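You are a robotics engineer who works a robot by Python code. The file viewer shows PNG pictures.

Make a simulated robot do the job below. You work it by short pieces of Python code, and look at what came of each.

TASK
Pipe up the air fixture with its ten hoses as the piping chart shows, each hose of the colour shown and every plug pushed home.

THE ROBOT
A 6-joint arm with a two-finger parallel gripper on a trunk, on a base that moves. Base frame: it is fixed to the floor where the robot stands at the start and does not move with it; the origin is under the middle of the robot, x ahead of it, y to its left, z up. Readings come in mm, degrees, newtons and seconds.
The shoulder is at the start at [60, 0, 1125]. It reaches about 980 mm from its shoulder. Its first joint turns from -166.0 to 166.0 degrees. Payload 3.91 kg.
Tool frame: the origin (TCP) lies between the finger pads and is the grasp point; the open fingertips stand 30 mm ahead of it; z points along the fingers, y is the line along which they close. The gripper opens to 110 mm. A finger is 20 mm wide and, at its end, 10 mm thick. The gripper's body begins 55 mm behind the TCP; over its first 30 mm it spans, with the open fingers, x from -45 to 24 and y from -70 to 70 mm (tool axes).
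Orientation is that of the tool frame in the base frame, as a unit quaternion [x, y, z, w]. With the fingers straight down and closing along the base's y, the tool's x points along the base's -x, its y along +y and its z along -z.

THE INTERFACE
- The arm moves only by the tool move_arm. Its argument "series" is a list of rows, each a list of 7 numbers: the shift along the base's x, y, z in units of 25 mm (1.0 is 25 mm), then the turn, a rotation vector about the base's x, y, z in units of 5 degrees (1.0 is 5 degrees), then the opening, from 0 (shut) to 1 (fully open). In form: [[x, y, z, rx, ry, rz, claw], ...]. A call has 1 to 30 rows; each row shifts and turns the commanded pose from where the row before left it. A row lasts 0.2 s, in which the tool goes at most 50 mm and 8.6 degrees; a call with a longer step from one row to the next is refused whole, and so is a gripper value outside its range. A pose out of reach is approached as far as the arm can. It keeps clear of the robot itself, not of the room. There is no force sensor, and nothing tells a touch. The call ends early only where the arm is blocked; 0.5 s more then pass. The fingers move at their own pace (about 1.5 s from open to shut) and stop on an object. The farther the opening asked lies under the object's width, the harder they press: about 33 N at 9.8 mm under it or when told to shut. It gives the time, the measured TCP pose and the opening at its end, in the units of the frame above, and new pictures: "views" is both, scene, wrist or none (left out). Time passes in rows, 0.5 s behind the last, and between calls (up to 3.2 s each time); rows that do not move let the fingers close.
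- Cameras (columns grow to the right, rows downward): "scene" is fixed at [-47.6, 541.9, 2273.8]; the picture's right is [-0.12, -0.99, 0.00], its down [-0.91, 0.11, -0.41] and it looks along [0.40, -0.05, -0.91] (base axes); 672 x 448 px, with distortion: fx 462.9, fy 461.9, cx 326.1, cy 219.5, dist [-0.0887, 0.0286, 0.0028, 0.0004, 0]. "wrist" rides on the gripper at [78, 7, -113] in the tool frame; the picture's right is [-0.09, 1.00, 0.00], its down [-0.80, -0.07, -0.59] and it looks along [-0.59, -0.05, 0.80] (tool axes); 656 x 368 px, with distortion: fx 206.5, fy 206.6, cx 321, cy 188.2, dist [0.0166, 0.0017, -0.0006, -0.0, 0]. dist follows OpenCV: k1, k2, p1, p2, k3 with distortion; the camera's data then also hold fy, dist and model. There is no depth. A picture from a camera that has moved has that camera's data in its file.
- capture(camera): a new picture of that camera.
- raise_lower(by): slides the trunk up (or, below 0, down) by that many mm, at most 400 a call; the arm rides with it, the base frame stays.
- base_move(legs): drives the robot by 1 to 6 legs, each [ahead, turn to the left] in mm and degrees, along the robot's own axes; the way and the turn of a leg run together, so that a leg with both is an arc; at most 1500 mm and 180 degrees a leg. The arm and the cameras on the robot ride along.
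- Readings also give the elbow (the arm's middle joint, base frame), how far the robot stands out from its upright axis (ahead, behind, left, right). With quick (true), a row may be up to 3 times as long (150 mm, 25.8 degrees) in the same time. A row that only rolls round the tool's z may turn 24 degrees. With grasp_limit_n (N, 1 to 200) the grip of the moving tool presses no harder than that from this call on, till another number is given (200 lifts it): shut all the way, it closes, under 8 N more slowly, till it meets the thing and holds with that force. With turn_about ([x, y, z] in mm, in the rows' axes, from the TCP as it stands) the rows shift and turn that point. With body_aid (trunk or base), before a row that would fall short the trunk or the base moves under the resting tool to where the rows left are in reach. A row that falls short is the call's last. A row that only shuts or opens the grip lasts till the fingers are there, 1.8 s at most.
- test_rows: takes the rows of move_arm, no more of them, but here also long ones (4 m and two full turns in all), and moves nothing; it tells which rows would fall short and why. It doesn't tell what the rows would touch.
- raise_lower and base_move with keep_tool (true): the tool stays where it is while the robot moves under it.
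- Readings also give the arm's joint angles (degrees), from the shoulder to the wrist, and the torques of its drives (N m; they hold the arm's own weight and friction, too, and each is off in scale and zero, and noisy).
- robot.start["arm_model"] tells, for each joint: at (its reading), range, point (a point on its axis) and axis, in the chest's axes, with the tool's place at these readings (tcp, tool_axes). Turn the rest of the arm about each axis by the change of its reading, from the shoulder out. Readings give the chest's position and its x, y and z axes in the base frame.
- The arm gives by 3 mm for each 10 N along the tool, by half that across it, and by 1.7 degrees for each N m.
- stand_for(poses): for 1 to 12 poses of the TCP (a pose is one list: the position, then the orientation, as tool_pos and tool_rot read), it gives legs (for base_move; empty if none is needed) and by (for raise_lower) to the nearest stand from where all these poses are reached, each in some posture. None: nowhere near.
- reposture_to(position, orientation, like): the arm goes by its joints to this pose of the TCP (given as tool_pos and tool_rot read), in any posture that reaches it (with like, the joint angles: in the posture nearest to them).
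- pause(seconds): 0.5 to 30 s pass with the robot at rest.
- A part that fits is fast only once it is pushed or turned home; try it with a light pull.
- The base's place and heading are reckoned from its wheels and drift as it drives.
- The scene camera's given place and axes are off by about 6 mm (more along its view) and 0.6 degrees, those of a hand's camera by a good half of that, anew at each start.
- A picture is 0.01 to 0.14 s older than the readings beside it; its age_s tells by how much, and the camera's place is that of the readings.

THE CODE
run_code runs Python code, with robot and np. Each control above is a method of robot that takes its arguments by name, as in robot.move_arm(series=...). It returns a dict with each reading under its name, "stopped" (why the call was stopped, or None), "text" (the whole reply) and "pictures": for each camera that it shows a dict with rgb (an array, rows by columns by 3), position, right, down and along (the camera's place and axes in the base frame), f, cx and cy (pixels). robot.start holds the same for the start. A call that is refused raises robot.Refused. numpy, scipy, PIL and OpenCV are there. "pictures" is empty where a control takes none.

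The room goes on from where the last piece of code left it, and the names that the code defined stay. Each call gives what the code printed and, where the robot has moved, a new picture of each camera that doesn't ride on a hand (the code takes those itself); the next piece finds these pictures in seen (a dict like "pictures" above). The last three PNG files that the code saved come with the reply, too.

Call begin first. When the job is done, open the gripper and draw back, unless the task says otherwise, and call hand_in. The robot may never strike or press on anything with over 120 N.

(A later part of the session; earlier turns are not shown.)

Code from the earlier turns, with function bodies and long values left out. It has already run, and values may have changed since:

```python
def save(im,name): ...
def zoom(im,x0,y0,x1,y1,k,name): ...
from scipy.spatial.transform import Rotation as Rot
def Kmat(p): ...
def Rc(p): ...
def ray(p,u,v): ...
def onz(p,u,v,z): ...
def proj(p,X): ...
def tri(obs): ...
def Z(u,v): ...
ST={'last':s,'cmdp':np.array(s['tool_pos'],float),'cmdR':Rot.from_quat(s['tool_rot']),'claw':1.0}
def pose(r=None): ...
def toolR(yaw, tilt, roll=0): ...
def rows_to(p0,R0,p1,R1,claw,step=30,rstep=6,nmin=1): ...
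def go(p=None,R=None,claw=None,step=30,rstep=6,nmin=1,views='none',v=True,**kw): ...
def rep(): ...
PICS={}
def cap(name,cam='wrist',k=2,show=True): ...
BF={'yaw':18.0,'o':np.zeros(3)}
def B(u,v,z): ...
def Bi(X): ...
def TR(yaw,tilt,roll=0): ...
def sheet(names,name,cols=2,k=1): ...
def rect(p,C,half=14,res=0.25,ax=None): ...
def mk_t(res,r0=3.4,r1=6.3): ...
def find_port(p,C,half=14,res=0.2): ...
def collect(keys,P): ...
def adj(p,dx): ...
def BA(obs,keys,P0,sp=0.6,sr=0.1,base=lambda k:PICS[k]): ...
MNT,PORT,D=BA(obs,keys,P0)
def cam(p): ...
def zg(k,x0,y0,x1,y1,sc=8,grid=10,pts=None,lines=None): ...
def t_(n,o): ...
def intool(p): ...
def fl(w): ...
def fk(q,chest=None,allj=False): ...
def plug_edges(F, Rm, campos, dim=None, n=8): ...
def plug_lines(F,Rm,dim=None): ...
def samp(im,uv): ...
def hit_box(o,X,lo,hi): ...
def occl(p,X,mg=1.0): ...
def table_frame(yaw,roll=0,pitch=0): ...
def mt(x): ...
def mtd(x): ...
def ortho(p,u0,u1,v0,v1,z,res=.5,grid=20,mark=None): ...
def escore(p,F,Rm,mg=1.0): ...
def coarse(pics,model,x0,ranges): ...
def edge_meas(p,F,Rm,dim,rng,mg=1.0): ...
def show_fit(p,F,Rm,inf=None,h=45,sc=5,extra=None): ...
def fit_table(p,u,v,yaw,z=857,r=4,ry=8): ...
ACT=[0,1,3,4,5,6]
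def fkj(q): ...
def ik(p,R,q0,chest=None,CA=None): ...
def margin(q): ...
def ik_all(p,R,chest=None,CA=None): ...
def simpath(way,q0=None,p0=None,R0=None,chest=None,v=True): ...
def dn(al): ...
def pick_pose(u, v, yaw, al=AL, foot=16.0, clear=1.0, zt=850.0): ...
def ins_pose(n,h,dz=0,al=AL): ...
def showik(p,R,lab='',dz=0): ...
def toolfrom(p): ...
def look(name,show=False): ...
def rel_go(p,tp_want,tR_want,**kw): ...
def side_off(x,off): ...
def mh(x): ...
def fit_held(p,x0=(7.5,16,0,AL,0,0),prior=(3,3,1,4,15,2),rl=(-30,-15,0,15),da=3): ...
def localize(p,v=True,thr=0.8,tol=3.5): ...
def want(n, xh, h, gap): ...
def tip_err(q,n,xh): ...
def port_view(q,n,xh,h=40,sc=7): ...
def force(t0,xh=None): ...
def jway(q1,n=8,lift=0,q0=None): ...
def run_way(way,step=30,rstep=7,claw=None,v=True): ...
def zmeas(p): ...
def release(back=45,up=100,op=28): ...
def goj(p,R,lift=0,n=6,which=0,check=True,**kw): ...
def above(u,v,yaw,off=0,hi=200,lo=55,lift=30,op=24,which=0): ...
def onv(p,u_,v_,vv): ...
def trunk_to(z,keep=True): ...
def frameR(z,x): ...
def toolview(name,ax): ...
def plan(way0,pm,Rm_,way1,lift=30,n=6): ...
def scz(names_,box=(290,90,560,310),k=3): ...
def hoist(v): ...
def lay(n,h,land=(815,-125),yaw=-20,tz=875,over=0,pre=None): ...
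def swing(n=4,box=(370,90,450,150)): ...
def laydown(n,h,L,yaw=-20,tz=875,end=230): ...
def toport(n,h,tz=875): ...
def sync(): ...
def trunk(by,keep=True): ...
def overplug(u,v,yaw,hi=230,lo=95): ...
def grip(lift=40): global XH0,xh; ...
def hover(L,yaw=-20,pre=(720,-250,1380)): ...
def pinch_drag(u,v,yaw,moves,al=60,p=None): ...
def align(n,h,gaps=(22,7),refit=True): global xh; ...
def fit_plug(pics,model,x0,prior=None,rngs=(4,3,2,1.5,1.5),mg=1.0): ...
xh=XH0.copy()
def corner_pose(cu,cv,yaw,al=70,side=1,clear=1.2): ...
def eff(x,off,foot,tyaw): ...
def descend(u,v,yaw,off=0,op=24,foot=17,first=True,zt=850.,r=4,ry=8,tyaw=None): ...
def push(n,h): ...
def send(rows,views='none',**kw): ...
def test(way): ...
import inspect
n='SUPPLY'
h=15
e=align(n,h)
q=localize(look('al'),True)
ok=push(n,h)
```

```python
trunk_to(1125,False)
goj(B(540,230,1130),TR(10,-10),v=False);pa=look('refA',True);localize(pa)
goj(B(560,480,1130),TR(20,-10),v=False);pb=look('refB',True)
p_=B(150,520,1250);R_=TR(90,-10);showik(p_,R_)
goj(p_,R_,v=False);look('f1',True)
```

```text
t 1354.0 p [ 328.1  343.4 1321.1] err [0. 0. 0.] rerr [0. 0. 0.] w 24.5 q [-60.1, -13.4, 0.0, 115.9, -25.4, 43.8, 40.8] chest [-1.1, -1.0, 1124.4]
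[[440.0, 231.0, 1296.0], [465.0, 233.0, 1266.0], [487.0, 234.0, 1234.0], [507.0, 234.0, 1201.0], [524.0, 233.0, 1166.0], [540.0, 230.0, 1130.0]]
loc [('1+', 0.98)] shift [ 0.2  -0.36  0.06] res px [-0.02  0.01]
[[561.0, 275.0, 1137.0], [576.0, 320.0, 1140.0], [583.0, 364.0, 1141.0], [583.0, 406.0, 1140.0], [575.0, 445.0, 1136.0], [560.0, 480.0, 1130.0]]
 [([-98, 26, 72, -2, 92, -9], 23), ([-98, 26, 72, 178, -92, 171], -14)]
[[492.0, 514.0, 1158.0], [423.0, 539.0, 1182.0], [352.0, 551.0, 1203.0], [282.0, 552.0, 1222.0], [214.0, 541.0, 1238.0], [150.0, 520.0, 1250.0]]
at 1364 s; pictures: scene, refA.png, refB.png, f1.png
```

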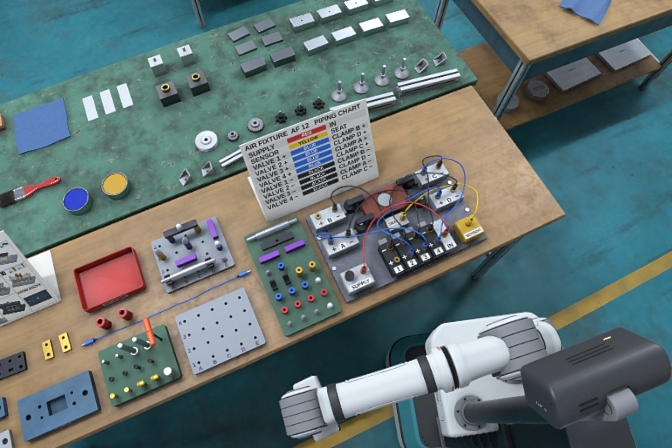

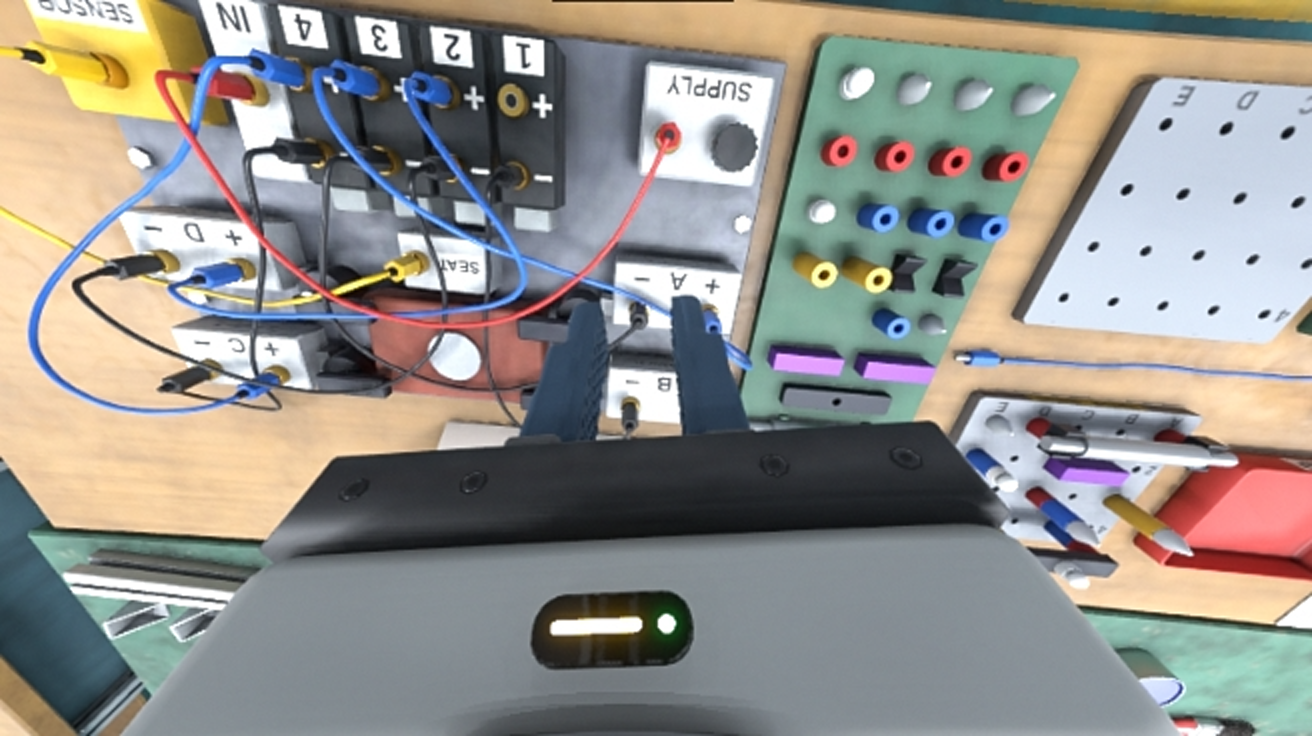

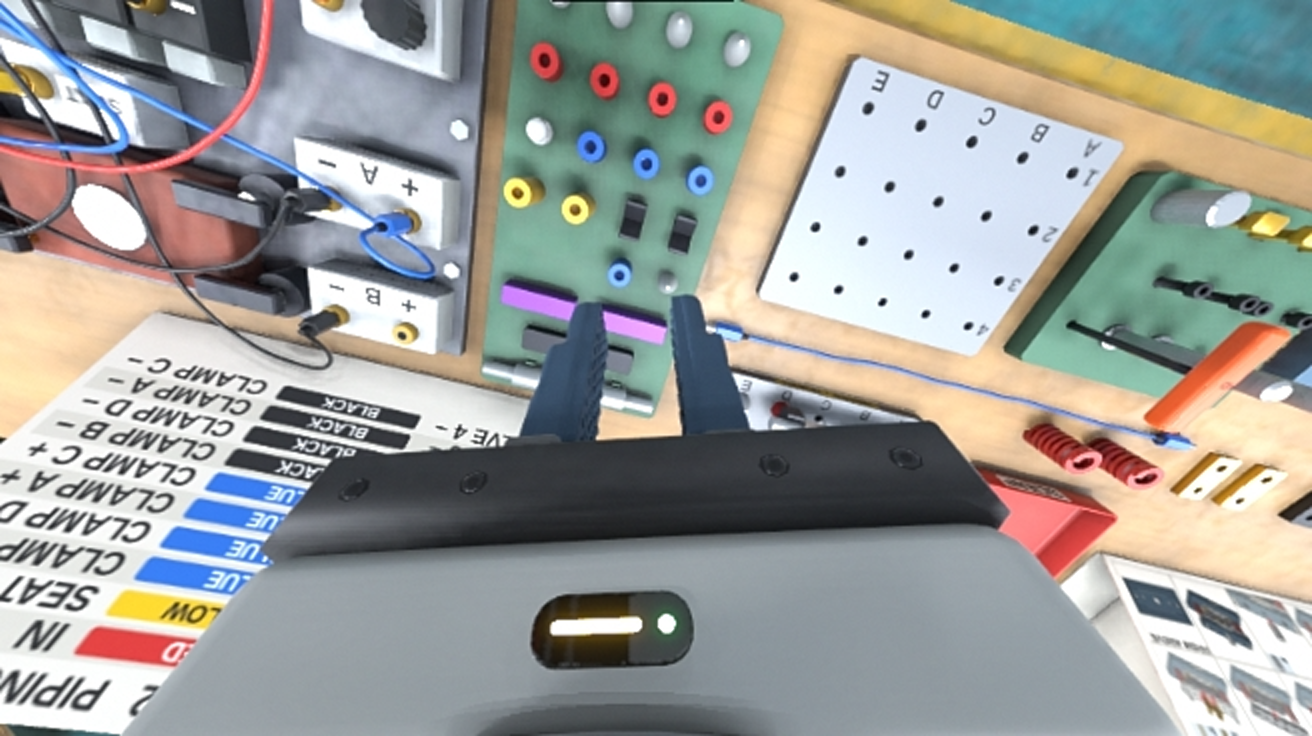

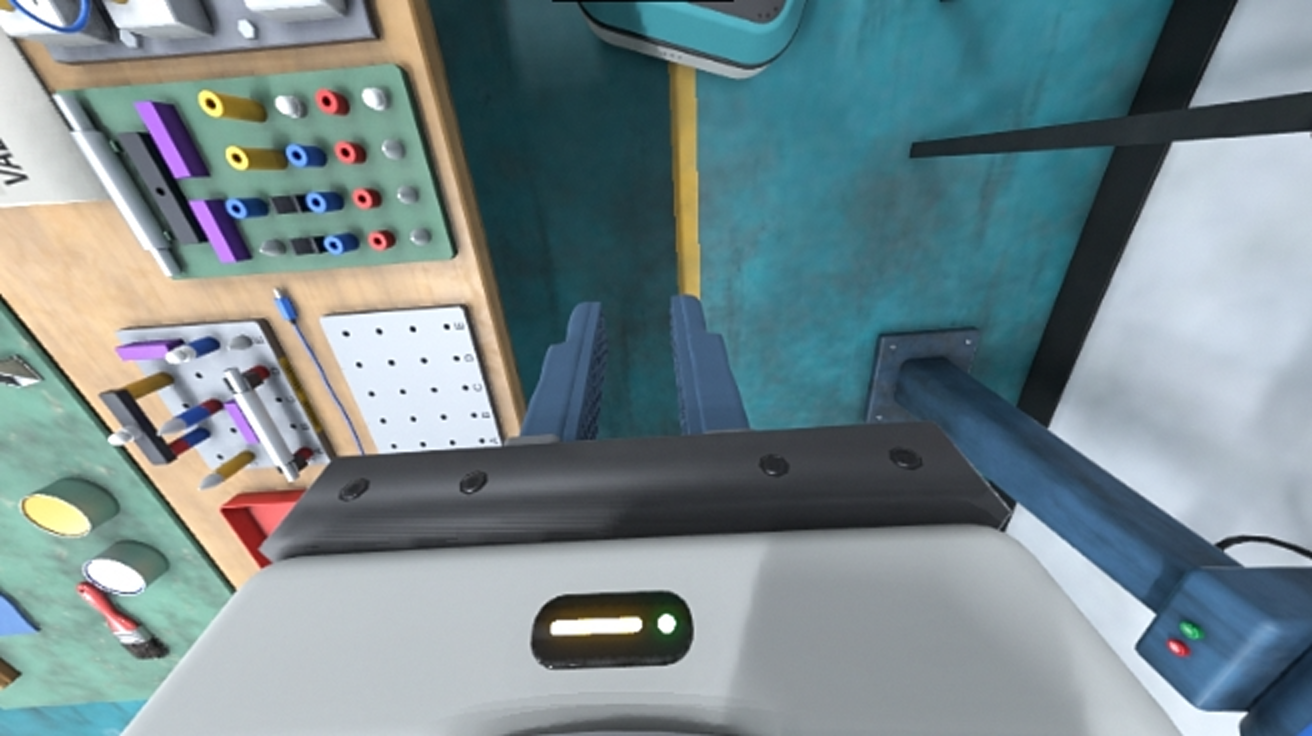

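```python
f1=cam(PICS['f1'])
for nm_,px in (('pole',(912,150)),('plate',(880,335)),('plate2',(868,420)),('wall',(1130,110)),('wall2',(1020,400)),('basecorner',(745,78)),('basecorner2',(600,35))):
    print(nm_,Bi(onz(f1,px[0]/2,px[1]/2,0)).round())
p_=B(60,480,1300);R_=TR(95,25);showik(p_,R_);go(p_,R_,v=False);f2=look('f2',True)
p_=B(100,400,1350);R_=TR(150,-5);showik(p_,R_);go(p_,R_,v=False);f3=look('f3',False)
save(np.hstack([ortho(f,-1300,700,-700,1500,0,3.5,grid=200) for f in (f2,f3)]),'z.png');look('f3',True)
```

```text
pole [-607.  474.    0.]
plate [-616. 1037.    0.]
plate2 [-630. 1387.    0.]
wall [-1155.   436.     0.]
wall2 [-1161.  1336.     0.]
basecorner [-129.  261.    0.]
basecorner2 [251. 137.   0.]
 [([-106, 1, 101, 3, 53, -8], 45), ([-106, 1, 101, -177, -53, 172], -12)]
STOPPED/SHORT time: 1364.9
tool_pos: [-61.3, 499.3, 1281.4]
tool_rot: [0.817, -0.568, -0.083, -0.056]
width: 24.5
joint angles: [-102.9, 9.3, 0.0, 91.2, 1.8, 68.1, -8.1]
joint torques: [-0.26, -13.46, -0.24, -8.26, 0.06, -0.25, 0.02]
elbow: [39.2, 99.2, 1515.9]
out of reach, approached as far as the arm can: row 4 (row 4: the arm would meet the robot's body; short by 6.0 mm and 2.0 degrees)
joints allow a turn about the tool's z of: [180.0, -160.0]
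trunk travel left (down, up): [-551.0, 59.0]
robot x, y, heading: [-3.7, -2.6, 0.2]
stands out: [260.0, 260.0, 535.0, 263.0]
chest position: [-1.2, -0.8, 1124.5]
chest axes: [[1.0, 0.0001, 0.0001], [-0.0001, 1.0, -0.0003], [-0.0001, 0.0003, 1.0]]
Traceback (most recent call last):
  File "code139", line 4, in <module>
    p_=B(60,480,1300);R_=TR(95,25);showik(p_,R_);go(p_,R_,v=False);f2=look('f2',True)
                                                 ~~^^^^^^^^^^^^^^^
  File "code4", line 25, in go
    r=send(rows_to(ST['cmdp'],ST['cmdR'],p,R,claw,step,rstep,nmin),views,**kw)
  File "code90", line 13, in send
    print('STOPPED/SHORT',r['text']); sync(); raise RuntimeError('stopped')
                                              ^^^^^^^^^^^^^^^^^^^^^^^^^^^^^
RuntimeError: stopped
at 1365 s; pictures: scene
```

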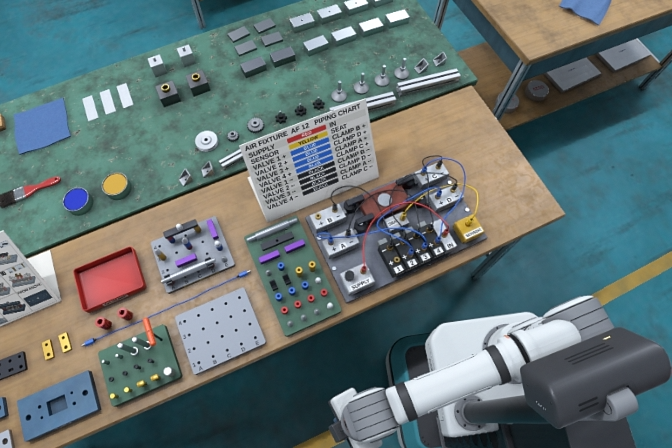

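```python
goj(B(430,150,1300),TR(15,0),v=False)
def sim_stand(u,v,hd,z,poses):
    CA=Rot.from_euler('z',hd+BF['yaw'],degrees=True).as_matrix();ch=B(u,v,z)
    for lab,(p,R) in poses:
        qs=ik_all(p,R,ch,CA);print('  ',lab,[(np.round(q[ACT]).astype(int).tolist(),int(margin(q))) for q in qs[:1]])
xs=np.array([7,16.5,0,40,30,0.])
poses=[('pickR',pick_pose(621.5,567.5,-90)),('pickL',pick_pose(621,690,90)),('B+20',want('B+',xs,20,-13)),('B+-50',want('B+',xs,-50,-13)),('1+-10',want('1+',xs,-10,-13)),('1+-25',want('1+',xs,-25,-13))]
for st in ((0,380,-30,1100),(0,380,-30,900),(0,430,-30,1000),(0,430,-30,880)):
    print(st);sim_stand(*st,poses)
```

```text
[[178.0, 462.0, 1285.0], [255.0, 417.0, 1288.0], [320.0, 361.0, 1291.0], [371.0, 295.0, 1294.0], [408.0, 224.0, 1297.0], [430.0, 150.0, 1300.0]]
(0, 380, -30, 1100)
   pickR [([-66, 69, 60, -39, 87, -40], 27)]
   pickL [([-45, 55, 91, 75, 50, 45], 56)]
   B+20 [([-17, 38, 110, 97, 20, -123], 37)]
   B+-50 [([-36, 41, 103, -72, 34, 118], 44)]
   1+-10 [([8, 23, 143, 141, 29, -167], 3)]
   1+-25 [([1, 22, 145, 172, 28, -177], -7)]
(0, 380, -30, 900)
   pickR [([-66, 53, 59, -39, 100, -50], 14)]
   pickL [([-45, 37, 90, 62, 57, 68], 57)]
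   B+20 [([-17, 20, 102, 43, 31, -65], 45)]
   B+-50 [([-36, 24, 95, -47, 47, 85], 52)]
   1+-10 [([8, -5, 133, 50, 23, -70], 13)]
   1+-25 [([1, -7, 135, 18, 13, -22], 11)]
(0, 430, -30, 1000)
   pickR [([-62, 55, 71, -41, 87, -43], 27)]
   pickL [([-40, 44, 95, 67, 55, 53], 52)]
   B+20 [([-12, 29, 105, 63, 26, -91], 41)]
   B+-50 [([-31, 31, 101, -59, 35, 97], 45)]
   1+-10 [([14, 10, 135, 91, 21, -119], 11)]
   1+-25 [([8, 8, 138, 123, 10, -134], 8)]
(0, 430, -30, 880)
   pickR [([-62, 47, 67, -41, 96, -51], 18)]
   pickL [([-40, 34, 91, 59, 61, 67], 53)]
   B+20 [([-12, 20, 98, 42, 36, -67], 49)]
   B+-50 [([-31, 23, 94, -45, 45, 78], 53)]
   1+-10 [([14, -2, 127, 48, 29, -71], 20)]
   1+-25 [([8, -5, 129, 28, 18, -37], 17)]
at 1369 s; pictures: scene
```

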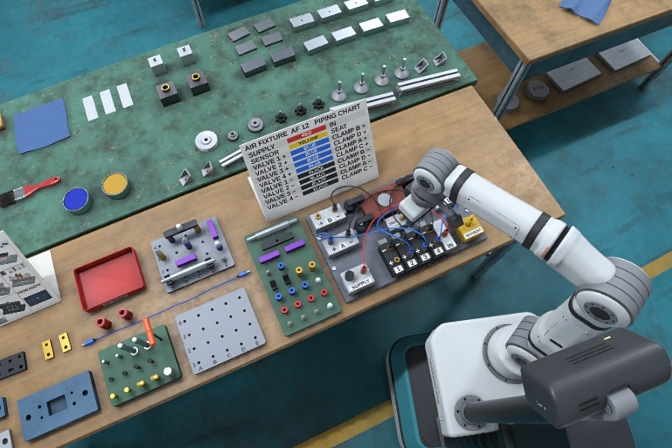

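```python
goj(B(400,-100,1320),TR(-15,0),v=False)
r=robot.base_move(legs=[[-70,0],[0,102]]);ST['last']=r;print(r['text']);sync()
```

```text
[[438.0, 105.0, 1304.0], [440.0, 61.0, 1308.0], [437.0, 17.0, 1311.0], [429.0, -24.0, 1314.0], [416.0, -63.0, 1317.0], [400.0, -100.0, 1320.0]]
time: 1377.9
tool_pos: [-173.0, 400.8, 1318.8]
tool_rot: [0.792, -0.611, -0.001, 0.001]
width: 24.5
joint angles: [-4.2, -8.0, 0.0, 104.0, 0.1, 84.0, 1.2]
joint torques: [-1.02, -7.18, -0.2, -7.9, -0.16, -0.16, 0.06]
elbow: [-69.1, 41.8, 1524.4]
trunk travel left (down, up): [-549.0, 61.0]
robot x, y, heading: [-59.9, 7.2, 101.9]
stands out: [458.0, 260.0, 263.0, 263.0]
chest position: [-63.5, 1.9, 1124.1]
chest axes: [[-0.2019, 0.9794, 0.0002], [-0.9794, -0.2019, -0.0002], [-0.0001, -0.0002, 1.0]]
at 1378 s; pictures: scene
```

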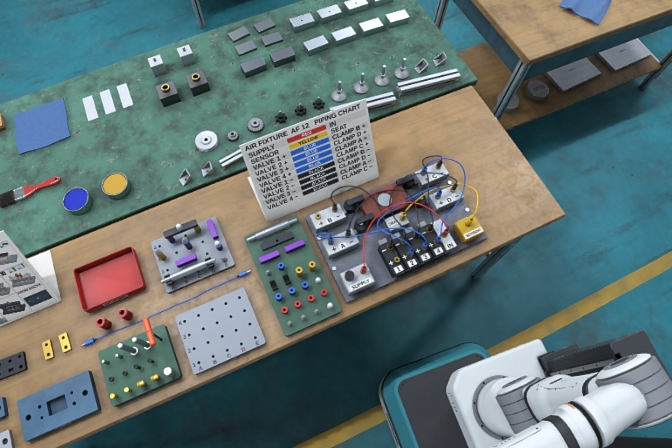

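```python
p=look('f2',True)
r=robot.base_move(legs=[[410,0]]);ST['last']=r;print(r['stopped'],r['robot x, y, heading']);sync()
p=look('f3',True)
```

```text
None [-145.9, 411.1, 101.3]
at 1381 s; pictures: scene, f2.png, f3.png
```

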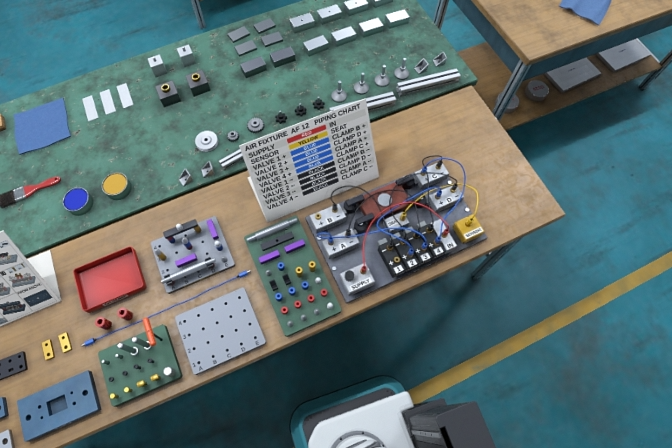

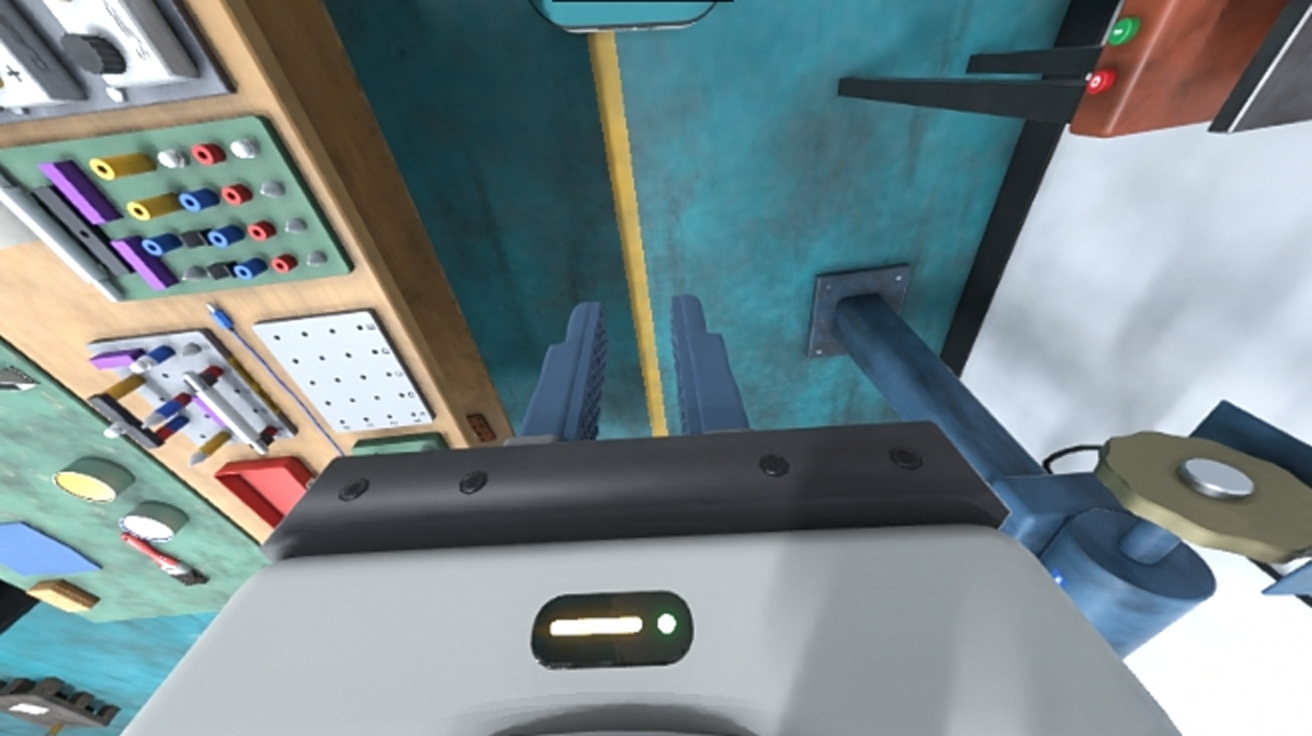

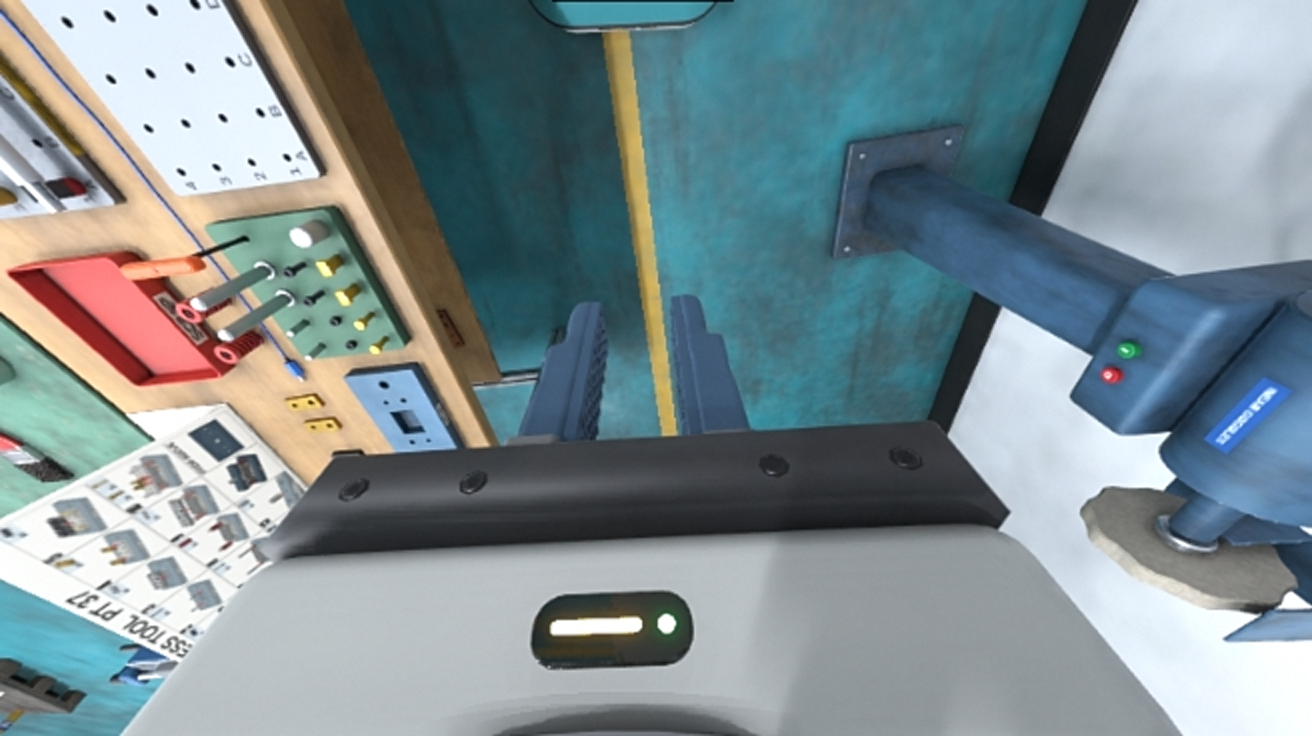

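```python
r=robot.base_move(legs=[[0,-109]]);ST['last']=r;print(r['text']);sync()
print(Bi(ST['last']['chest position']),Bi(ST['cmdp']))
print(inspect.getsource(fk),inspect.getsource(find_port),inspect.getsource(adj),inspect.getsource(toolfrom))
goj(B(540,230,1130),TR(10,-10),v=False);pa2=look('newA',True)
```

```text
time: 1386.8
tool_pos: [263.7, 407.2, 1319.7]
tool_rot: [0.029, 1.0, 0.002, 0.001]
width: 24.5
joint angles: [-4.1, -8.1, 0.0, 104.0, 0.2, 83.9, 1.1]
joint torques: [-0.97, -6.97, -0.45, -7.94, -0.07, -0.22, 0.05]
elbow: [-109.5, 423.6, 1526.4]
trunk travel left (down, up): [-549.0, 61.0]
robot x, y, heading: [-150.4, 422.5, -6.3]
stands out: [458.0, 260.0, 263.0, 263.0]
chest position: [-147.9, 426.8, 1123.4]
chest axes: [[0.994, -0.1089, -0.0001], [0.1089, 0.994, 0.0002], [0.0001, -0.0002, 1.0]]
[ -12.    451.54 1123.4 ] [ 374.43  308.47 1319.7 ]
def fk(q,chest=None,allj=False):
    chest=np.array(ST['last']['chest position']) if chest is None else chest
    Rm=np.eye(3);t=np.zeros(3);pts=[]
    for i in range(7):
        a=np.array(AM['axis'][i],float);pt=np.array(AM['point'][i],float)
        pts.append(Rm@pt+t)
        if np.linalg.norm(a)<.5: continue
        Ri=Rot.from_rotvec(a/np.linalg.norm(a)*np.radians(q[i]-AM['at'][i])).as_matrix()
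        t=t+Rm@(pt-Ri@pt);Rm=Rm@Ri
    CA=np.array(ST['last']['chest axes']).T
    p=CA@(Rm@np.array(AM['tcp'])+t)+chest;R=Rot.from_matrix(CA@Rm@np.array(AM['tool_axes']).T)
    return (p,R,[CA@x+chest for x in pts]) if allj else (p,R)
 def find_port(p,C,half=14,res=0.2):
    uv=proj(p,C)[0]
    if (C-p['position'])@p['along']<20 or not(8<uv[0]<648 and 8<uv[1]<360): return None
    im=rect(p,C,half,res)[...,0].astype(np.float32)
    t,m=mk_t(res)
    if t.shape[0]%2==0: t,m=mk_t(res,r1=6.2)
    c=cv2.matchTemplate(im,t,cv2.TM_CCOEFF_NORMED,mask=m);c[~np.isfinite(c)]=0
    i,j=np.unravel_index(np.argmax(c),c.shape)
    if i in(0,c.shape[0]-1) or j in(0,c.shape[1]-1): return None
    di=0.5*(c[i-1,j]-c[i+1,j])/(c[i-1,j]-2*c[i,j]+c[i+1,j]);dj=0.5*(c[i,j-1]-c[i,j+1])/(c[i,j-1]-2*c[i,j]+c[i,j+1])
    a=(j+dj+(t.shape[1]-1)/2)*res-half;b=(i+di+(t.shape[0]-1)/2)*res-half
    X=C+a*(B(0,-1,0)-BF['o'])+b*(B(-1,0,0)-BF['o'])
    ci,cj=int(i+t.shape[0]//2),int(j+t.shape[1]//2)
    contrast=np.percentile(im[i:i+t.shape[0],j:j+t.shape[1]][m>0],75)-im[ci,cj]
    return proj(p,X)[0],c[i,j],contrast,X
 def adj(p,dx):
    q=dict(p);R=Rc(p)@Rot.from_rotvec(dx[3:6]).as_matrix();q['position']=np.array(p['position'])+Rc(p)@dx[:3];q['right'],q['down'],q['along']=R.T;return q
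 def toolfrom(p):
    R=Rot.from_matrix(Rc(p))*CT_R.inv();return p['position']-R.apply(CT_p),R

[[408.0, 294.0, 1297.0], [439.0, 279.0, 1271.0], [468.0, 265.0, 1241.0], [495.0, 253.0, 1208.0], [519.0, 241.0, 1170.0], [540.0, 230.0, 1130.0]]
at 1390 s; pictures: scene, newA.png
```

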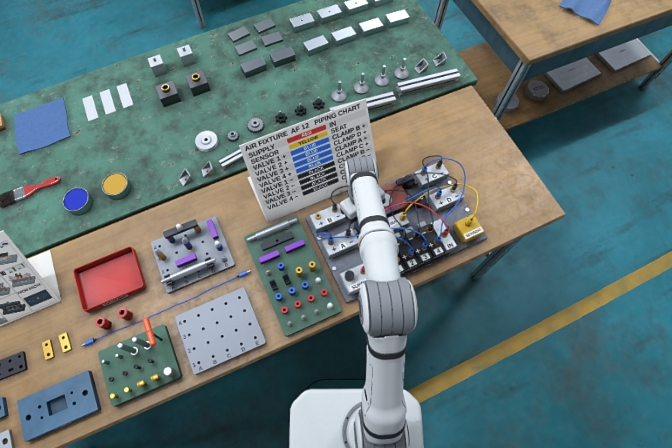

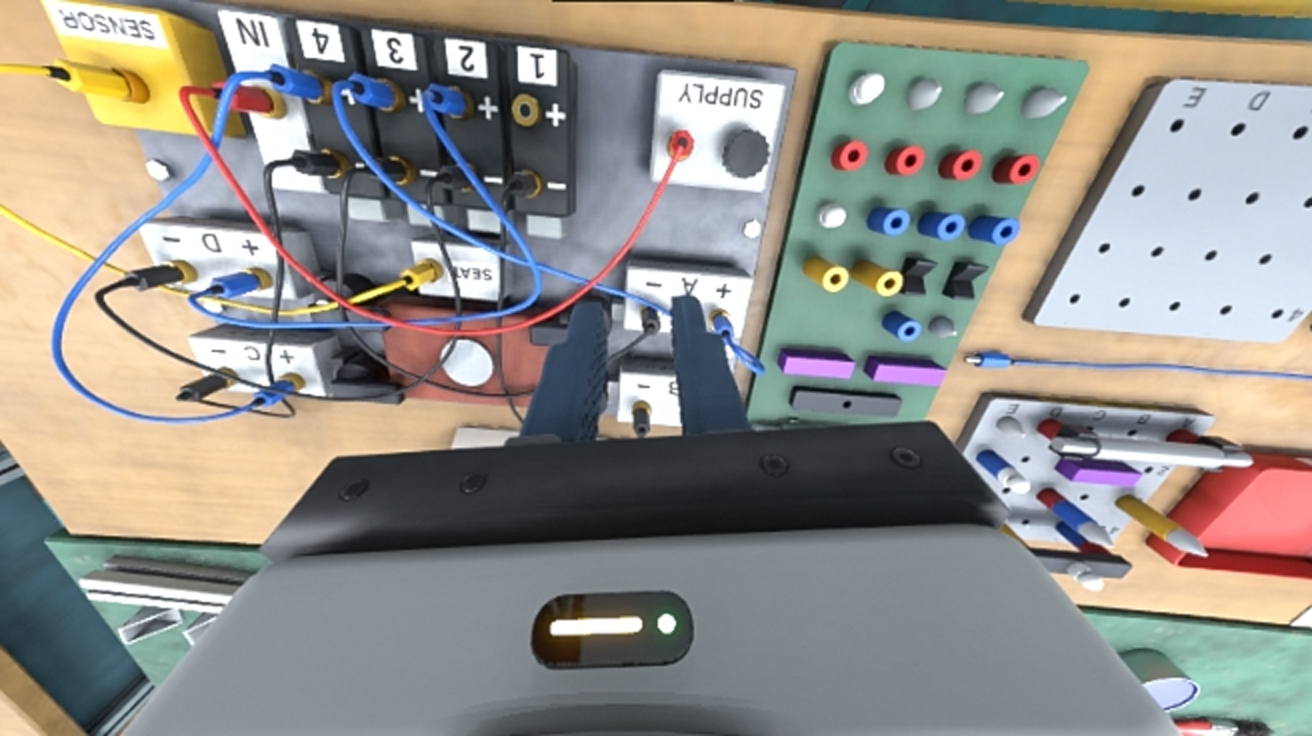

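```python
vs=[pa2]
for pos,R_ in ((B(590,370,1120),TR(5,-10)),(B(540,150,1120),TR(0,-15)),(B(600,290,1110),TR(-25,-5)),(B(560,480,1130),TR(20,-10))):
    goj(pos,R_,v=False,check=False);vs.append(look('v%d'%len(vs)))
obs2={'1+':[],'B+':[]}
for p in vs:
    for n_ in obs2:
        f=find_port(p,PORT[n_],half=30)
        if f: print(n_,round(float(f[1]),2),round(float(f[2])),(Bi(f[3])-Bi(PORT[n_])).round(1))
        if f and f[1]>.85 and f[2]>30: obs2[n_].append((p,*f[0]))
for n_ in obs2:
    X,res=tri(obs2[n_]);print(n_,Bi(X)-Bi(PORT[n_]),res)
save(np.hstack([ortho(pb,380,760,200,860,865,1,grid=40),ortho(vs[-1],380,760,200,860,865,1,grid=40)]),'z.png')
```

```text
1+ 0.97 110 [5.9 7.7 0. ]
B+ 0.64 2 [ 8.3 22.5  0. ]
B+ 0.62 2 [-2.6  2.7  0. ]
1+ 0.98 141 [4.9 6.3 0. ]
B+ 0.62 1 [-16.2 -12.4   0. ]
1+ 0.98 129 [5.4 7.4 0. ]
B+ 0.61 3 [-2.6 -4.5  0. ]
B+ 0.96 186 [4.4 9.6 0. ]
1+ [ 5.16  6.64 -1.53] [[-0.5, -0.5], [0.3, 0.3], [0.2, 0.0]]
B+ [ 1030.08  -909.14 -1862.45] [[-0.0, -0.0]]
at 1398 s; pictures: scene, z.png
```

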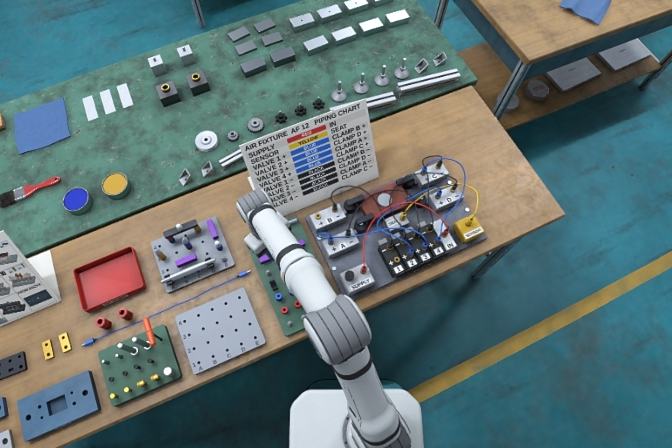

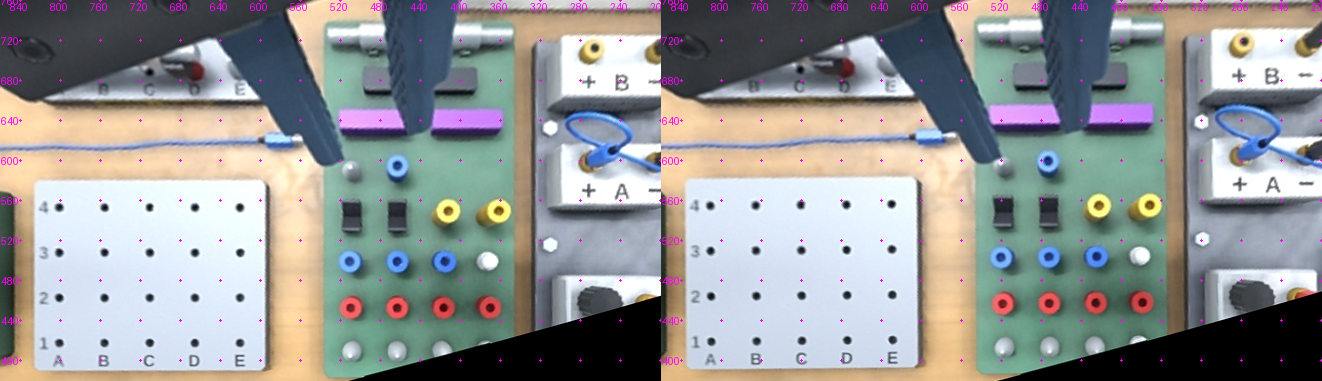

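```python
PB={k_:Bi(v_) for k_,v_ in PORT.items()}
tgt=B(PB['1+'][0]+5.3,PB['1+'][1]+7.4,0)
BF['yaw']=17.59+0.3;BF['o']=np.zeros(3);BF['o']=tgt-B(PB['1+'][0],PB['1+'][1],0)
for k_ in PB: PORT[k_]=B(*PB[k_])
print(BF)
def V(du,dv,dz=0): return B(du,dv,dz)-BF['o']
for pos,R_ in ((B(640,400,1100),TR(10,-15)),(B(680,200,1110),TR(-10,-15))):
    goj(pos,R_,v=False,check=False);vs.append(look('v%d'%len(vs)))
for p in vs:
    for n_ in ('1+','B+'):
        f=find_port(p,PORT[n_],half=14)
        if f and f[1]>.85: print(n_,round(float(f[1]),2),round(float(f[2])),(Bi(f[3])-Bi(PORT[n_])).round(1))
goj(B(590,860,1180),TR(50,5),v=False);p=look('L2',True)
save(ortho(p,520,740,540,1180,857,.5,grid=20),'z.png')
```

```text
{'yaw': 17.89, 'o': array([4.18, 6.62, 0.  ])}
1+ 0.97 111 [0.6 0.3 0. ]
1+ 0.97 155 [-0.1 -0.2  0. ]
1+ 0.98 142 [-0.4 -1.1  0. ]
1+ 0.97 129 [ 0.1 -0.   0. ]
B+ 0.96 185 [-0.  1.  0.]
B+ 0.97 194 [-0.6  0.4  0. ]
[[715.0, 310.0, 1120.0], [728.0, 424.0, 1131.0], [723.0, 539.0, 1143.0], [697.0, 653.0, 1155.0], [652.0, 761.0, 1167.0], [590.0, 860.0, 1180.0]]
at 1408 s; pictures: scene, L2.png, z.png
```

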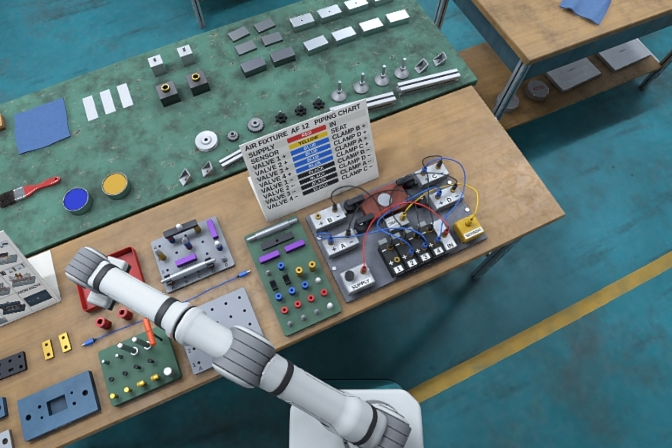

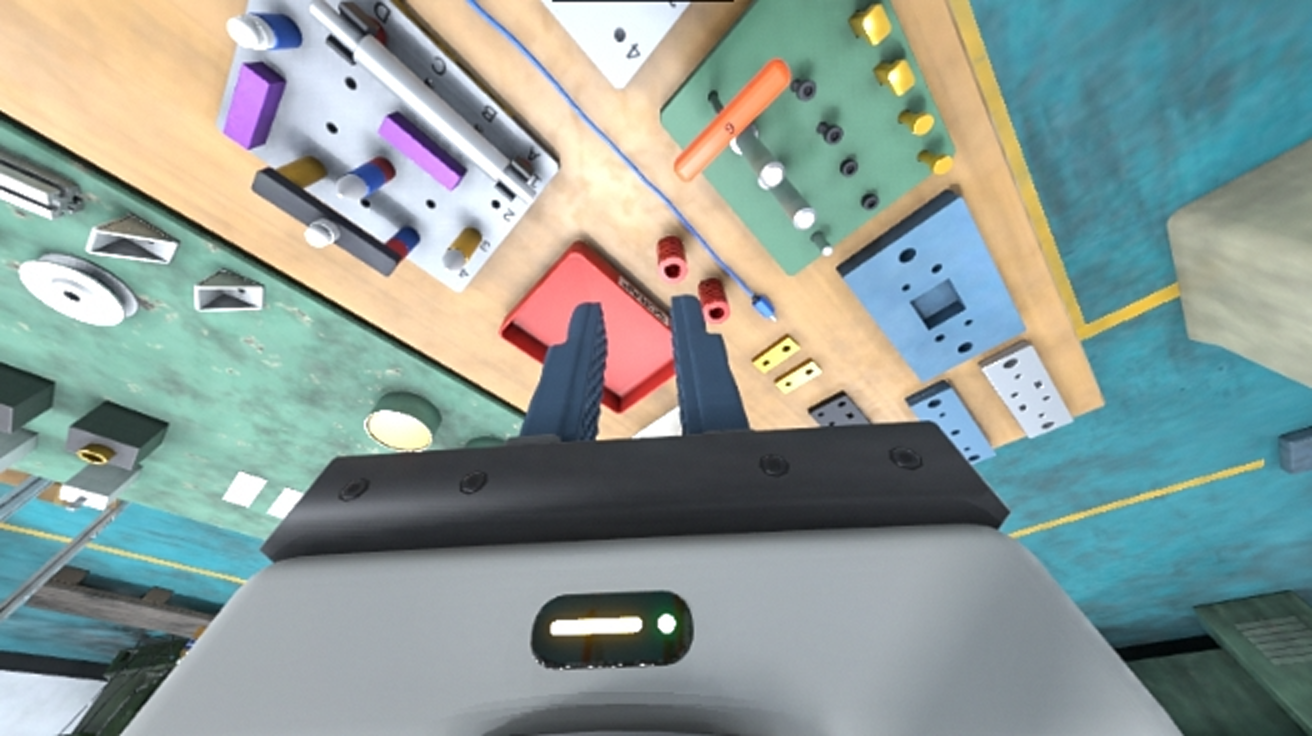

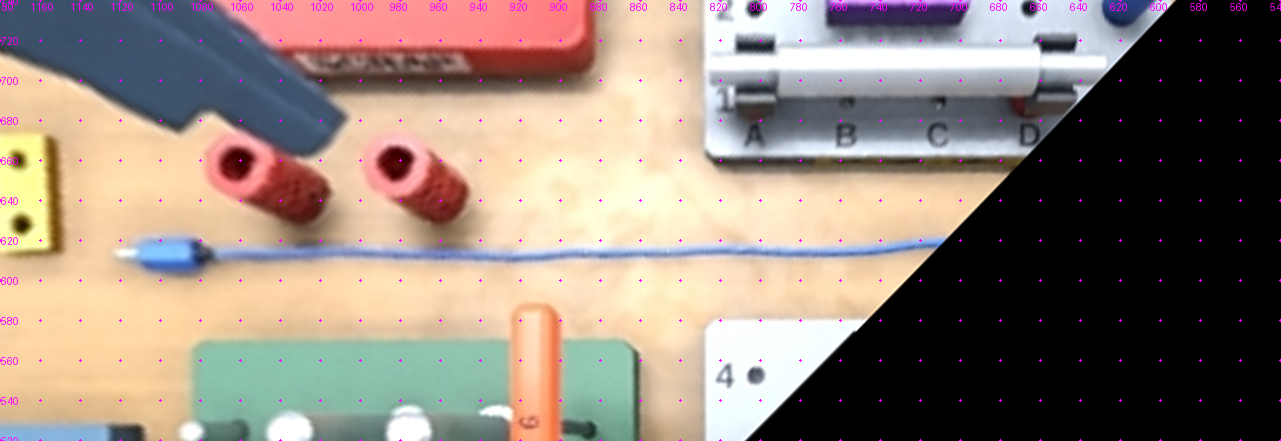

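```python
goj(B(700,640,1100),TR(10,-25),v=False);pv1=look('pv1',False)
goj(B(600,600,1080),TR(15,10),v=False);pv2=look('pv2',True)
print(Bi(pv1['position']),Bi(pv2['position']))
save(np.vstack([np.hstack([ortho(p,590,750,540,720,z,.4,grid=20) for z in (868,890,910)]) for p in (pv1,pv2)]),'z.png')
```

```text
Traceback (most recent call last):
  File "code146", line 1, in <module>
    goj(B(700,640,1100),TR(10,-25),v=False);pv1=look('pv1',False)
    ~~~^^^^^^^^^^^^^^^^^^^^^^^^^^^^^^^^^^^^
  File "code30", line 3, in goj
    q1=ik_all(p,R)[which];way=jway(q1,n,lift)[:-1]+[(np.array(p),R)]
       ~~~~~~~~~~~^^^^^^^
IndexError: list index out of range
at 1408 s; pictures: none, as the robot has not moved
```

```python
goj(B(660,640,1060),TR(10,-15),v=False);pv1=look('pv1',False)
goj(B(580,600,1070),TR(15,15),v=False);pv2=look('pv2',True)
print(Bi(pv1['position']),Bi(pv2['position']))
save(np.vstack([np.hstack([ortho(p,590,750,540,720,z,.4,grid=20) for z in (868,890,910)]) for p in (pv1,pv2)]),'z.png')
```

```text
[[610.0, 827.0, 1160.0], [625.0, 790.0, 1139.0], [638.0, 753.0, 1118.0], [648.0, 716.0, 1098.0], [656.0, 678.0, 1079.0], [660.0, 640.0, 1060.0]]
[[656.0, 637.0, 1062.0], [647.0, 631.0, 1063.0], [635.0, 624.0, 1065.0], [620.0, 617.0, 1066.0], [602.0, 609.0, 1068.0], [580.0, 600.0, 1070.0]]
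[ 613.75  641.73 1188.  ] [ 476.84  581.4  1157.13]
at 1413 s; pictures: scene, pv2.png, z.png
```

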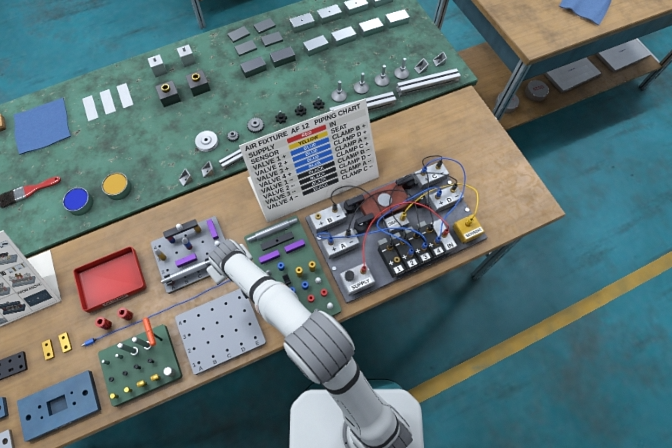

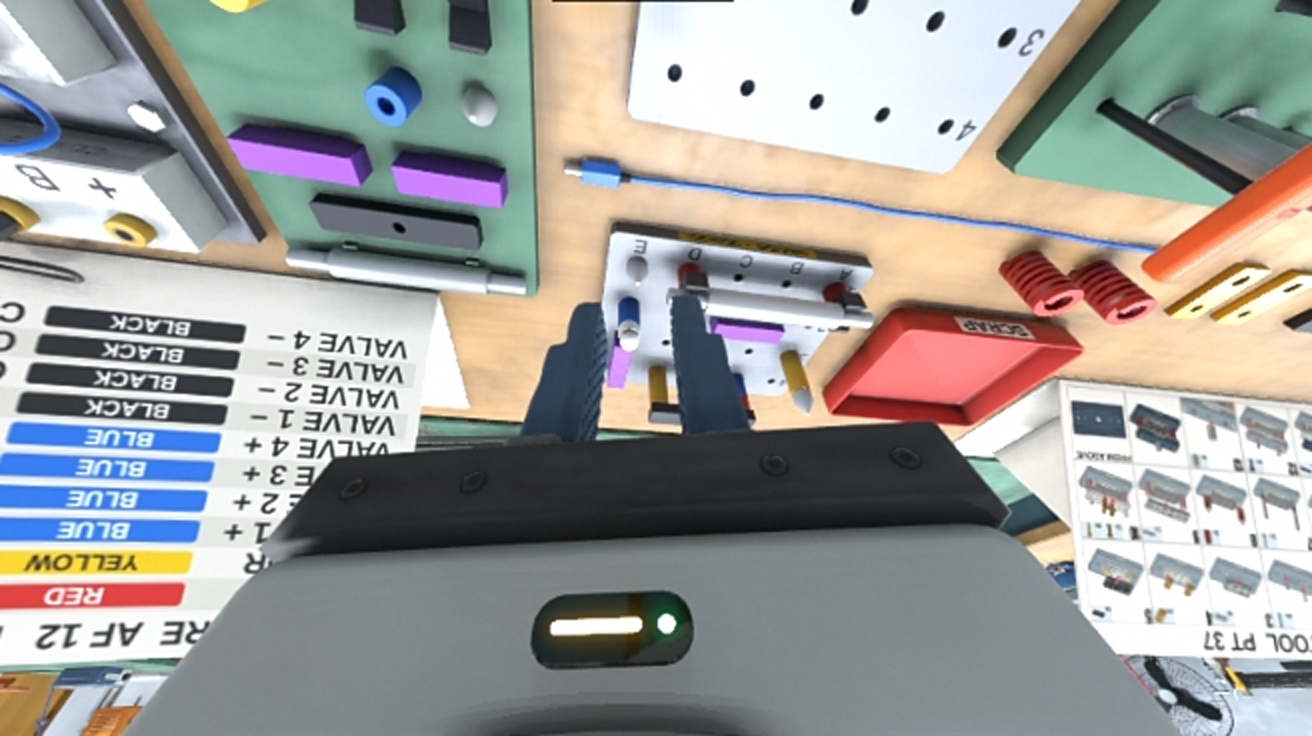

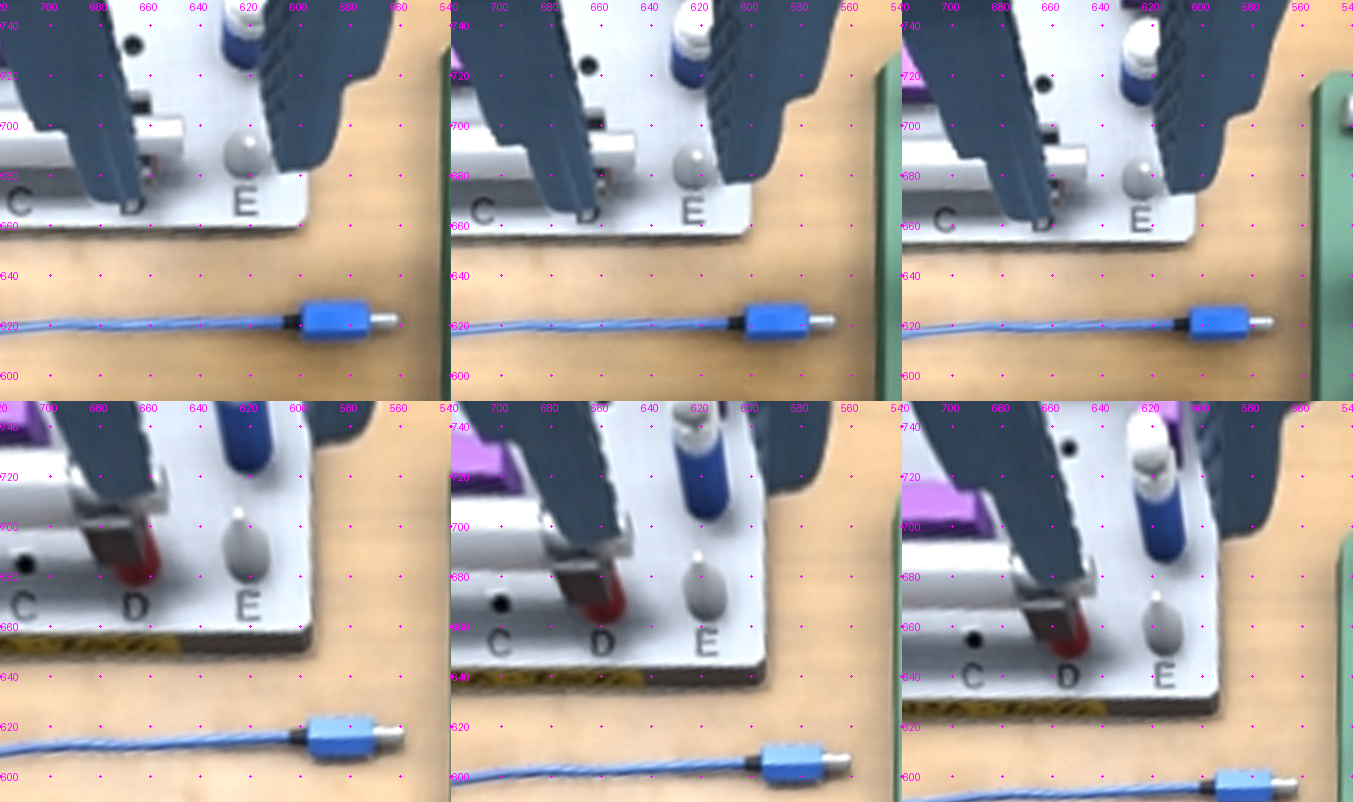

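```python
trunk_to(1050)
u_,v_,_=eff([621.5,569.5,857,-89],0,17,-76)
pp,pR=pick_pose(u_,v_,-76);showik(pp,pR);showik(*want('B+',xs,45,-13),'B+')
goj(pp+[0,0,200],pR,lift=20,claw=27/110,v=False);go(pp+[0,0,60],pR,step=12)
p=look('a',True);x,inf=fit_table(p,621.5,569.5,-89,r=5);print(x,inf['n'],inf['inl']);save(show_fit(p,*mt(x)[:2],inf,45,5),'z.png')
```

```text
t 1414.6 p [ 370.5  756.5 1071.4] err [0. 0. 0.] rerr [0. 0. 0.] w 24.5 q [-42.7, 20.3, 0.0, 98.4, -1.4, 46.3, 4.3] chest [-149.2, 426.5, 1051.6]
 [([-56, 55, 81, -50, 72, -44], 42), ([-56, 55, 81, 130, -72, 136], 34)]
B+ [([0, 42, 91, 56, 46, -108], 56), ([0, 42, 91, -124, -46, 72], 39)]
[[581.0, 600.0, 1072.0], [585.0, 598.0, 1073.0], [592.0, 595.0, 1074.0], [600.0, 594.0, 1076.0], [609.0, 595.0, 1077.0], [618.0, 601.0, 1078.0]]
t 1421.6 p [408.4 766.4 936.1] err [ 0.99 -1.68 -1.92] rerr [0.33 0.03 0.02] w 26.8 q [-55.4, 49.5, 0.0, 81.3, -49.0, 75.4, -48.3] chest [-149.1, 426.5, 1051.6]
[623.2  570.64 857.   -88.8 ] 69 60
at 1422 s; pictures: scene, a.png, z.png
```

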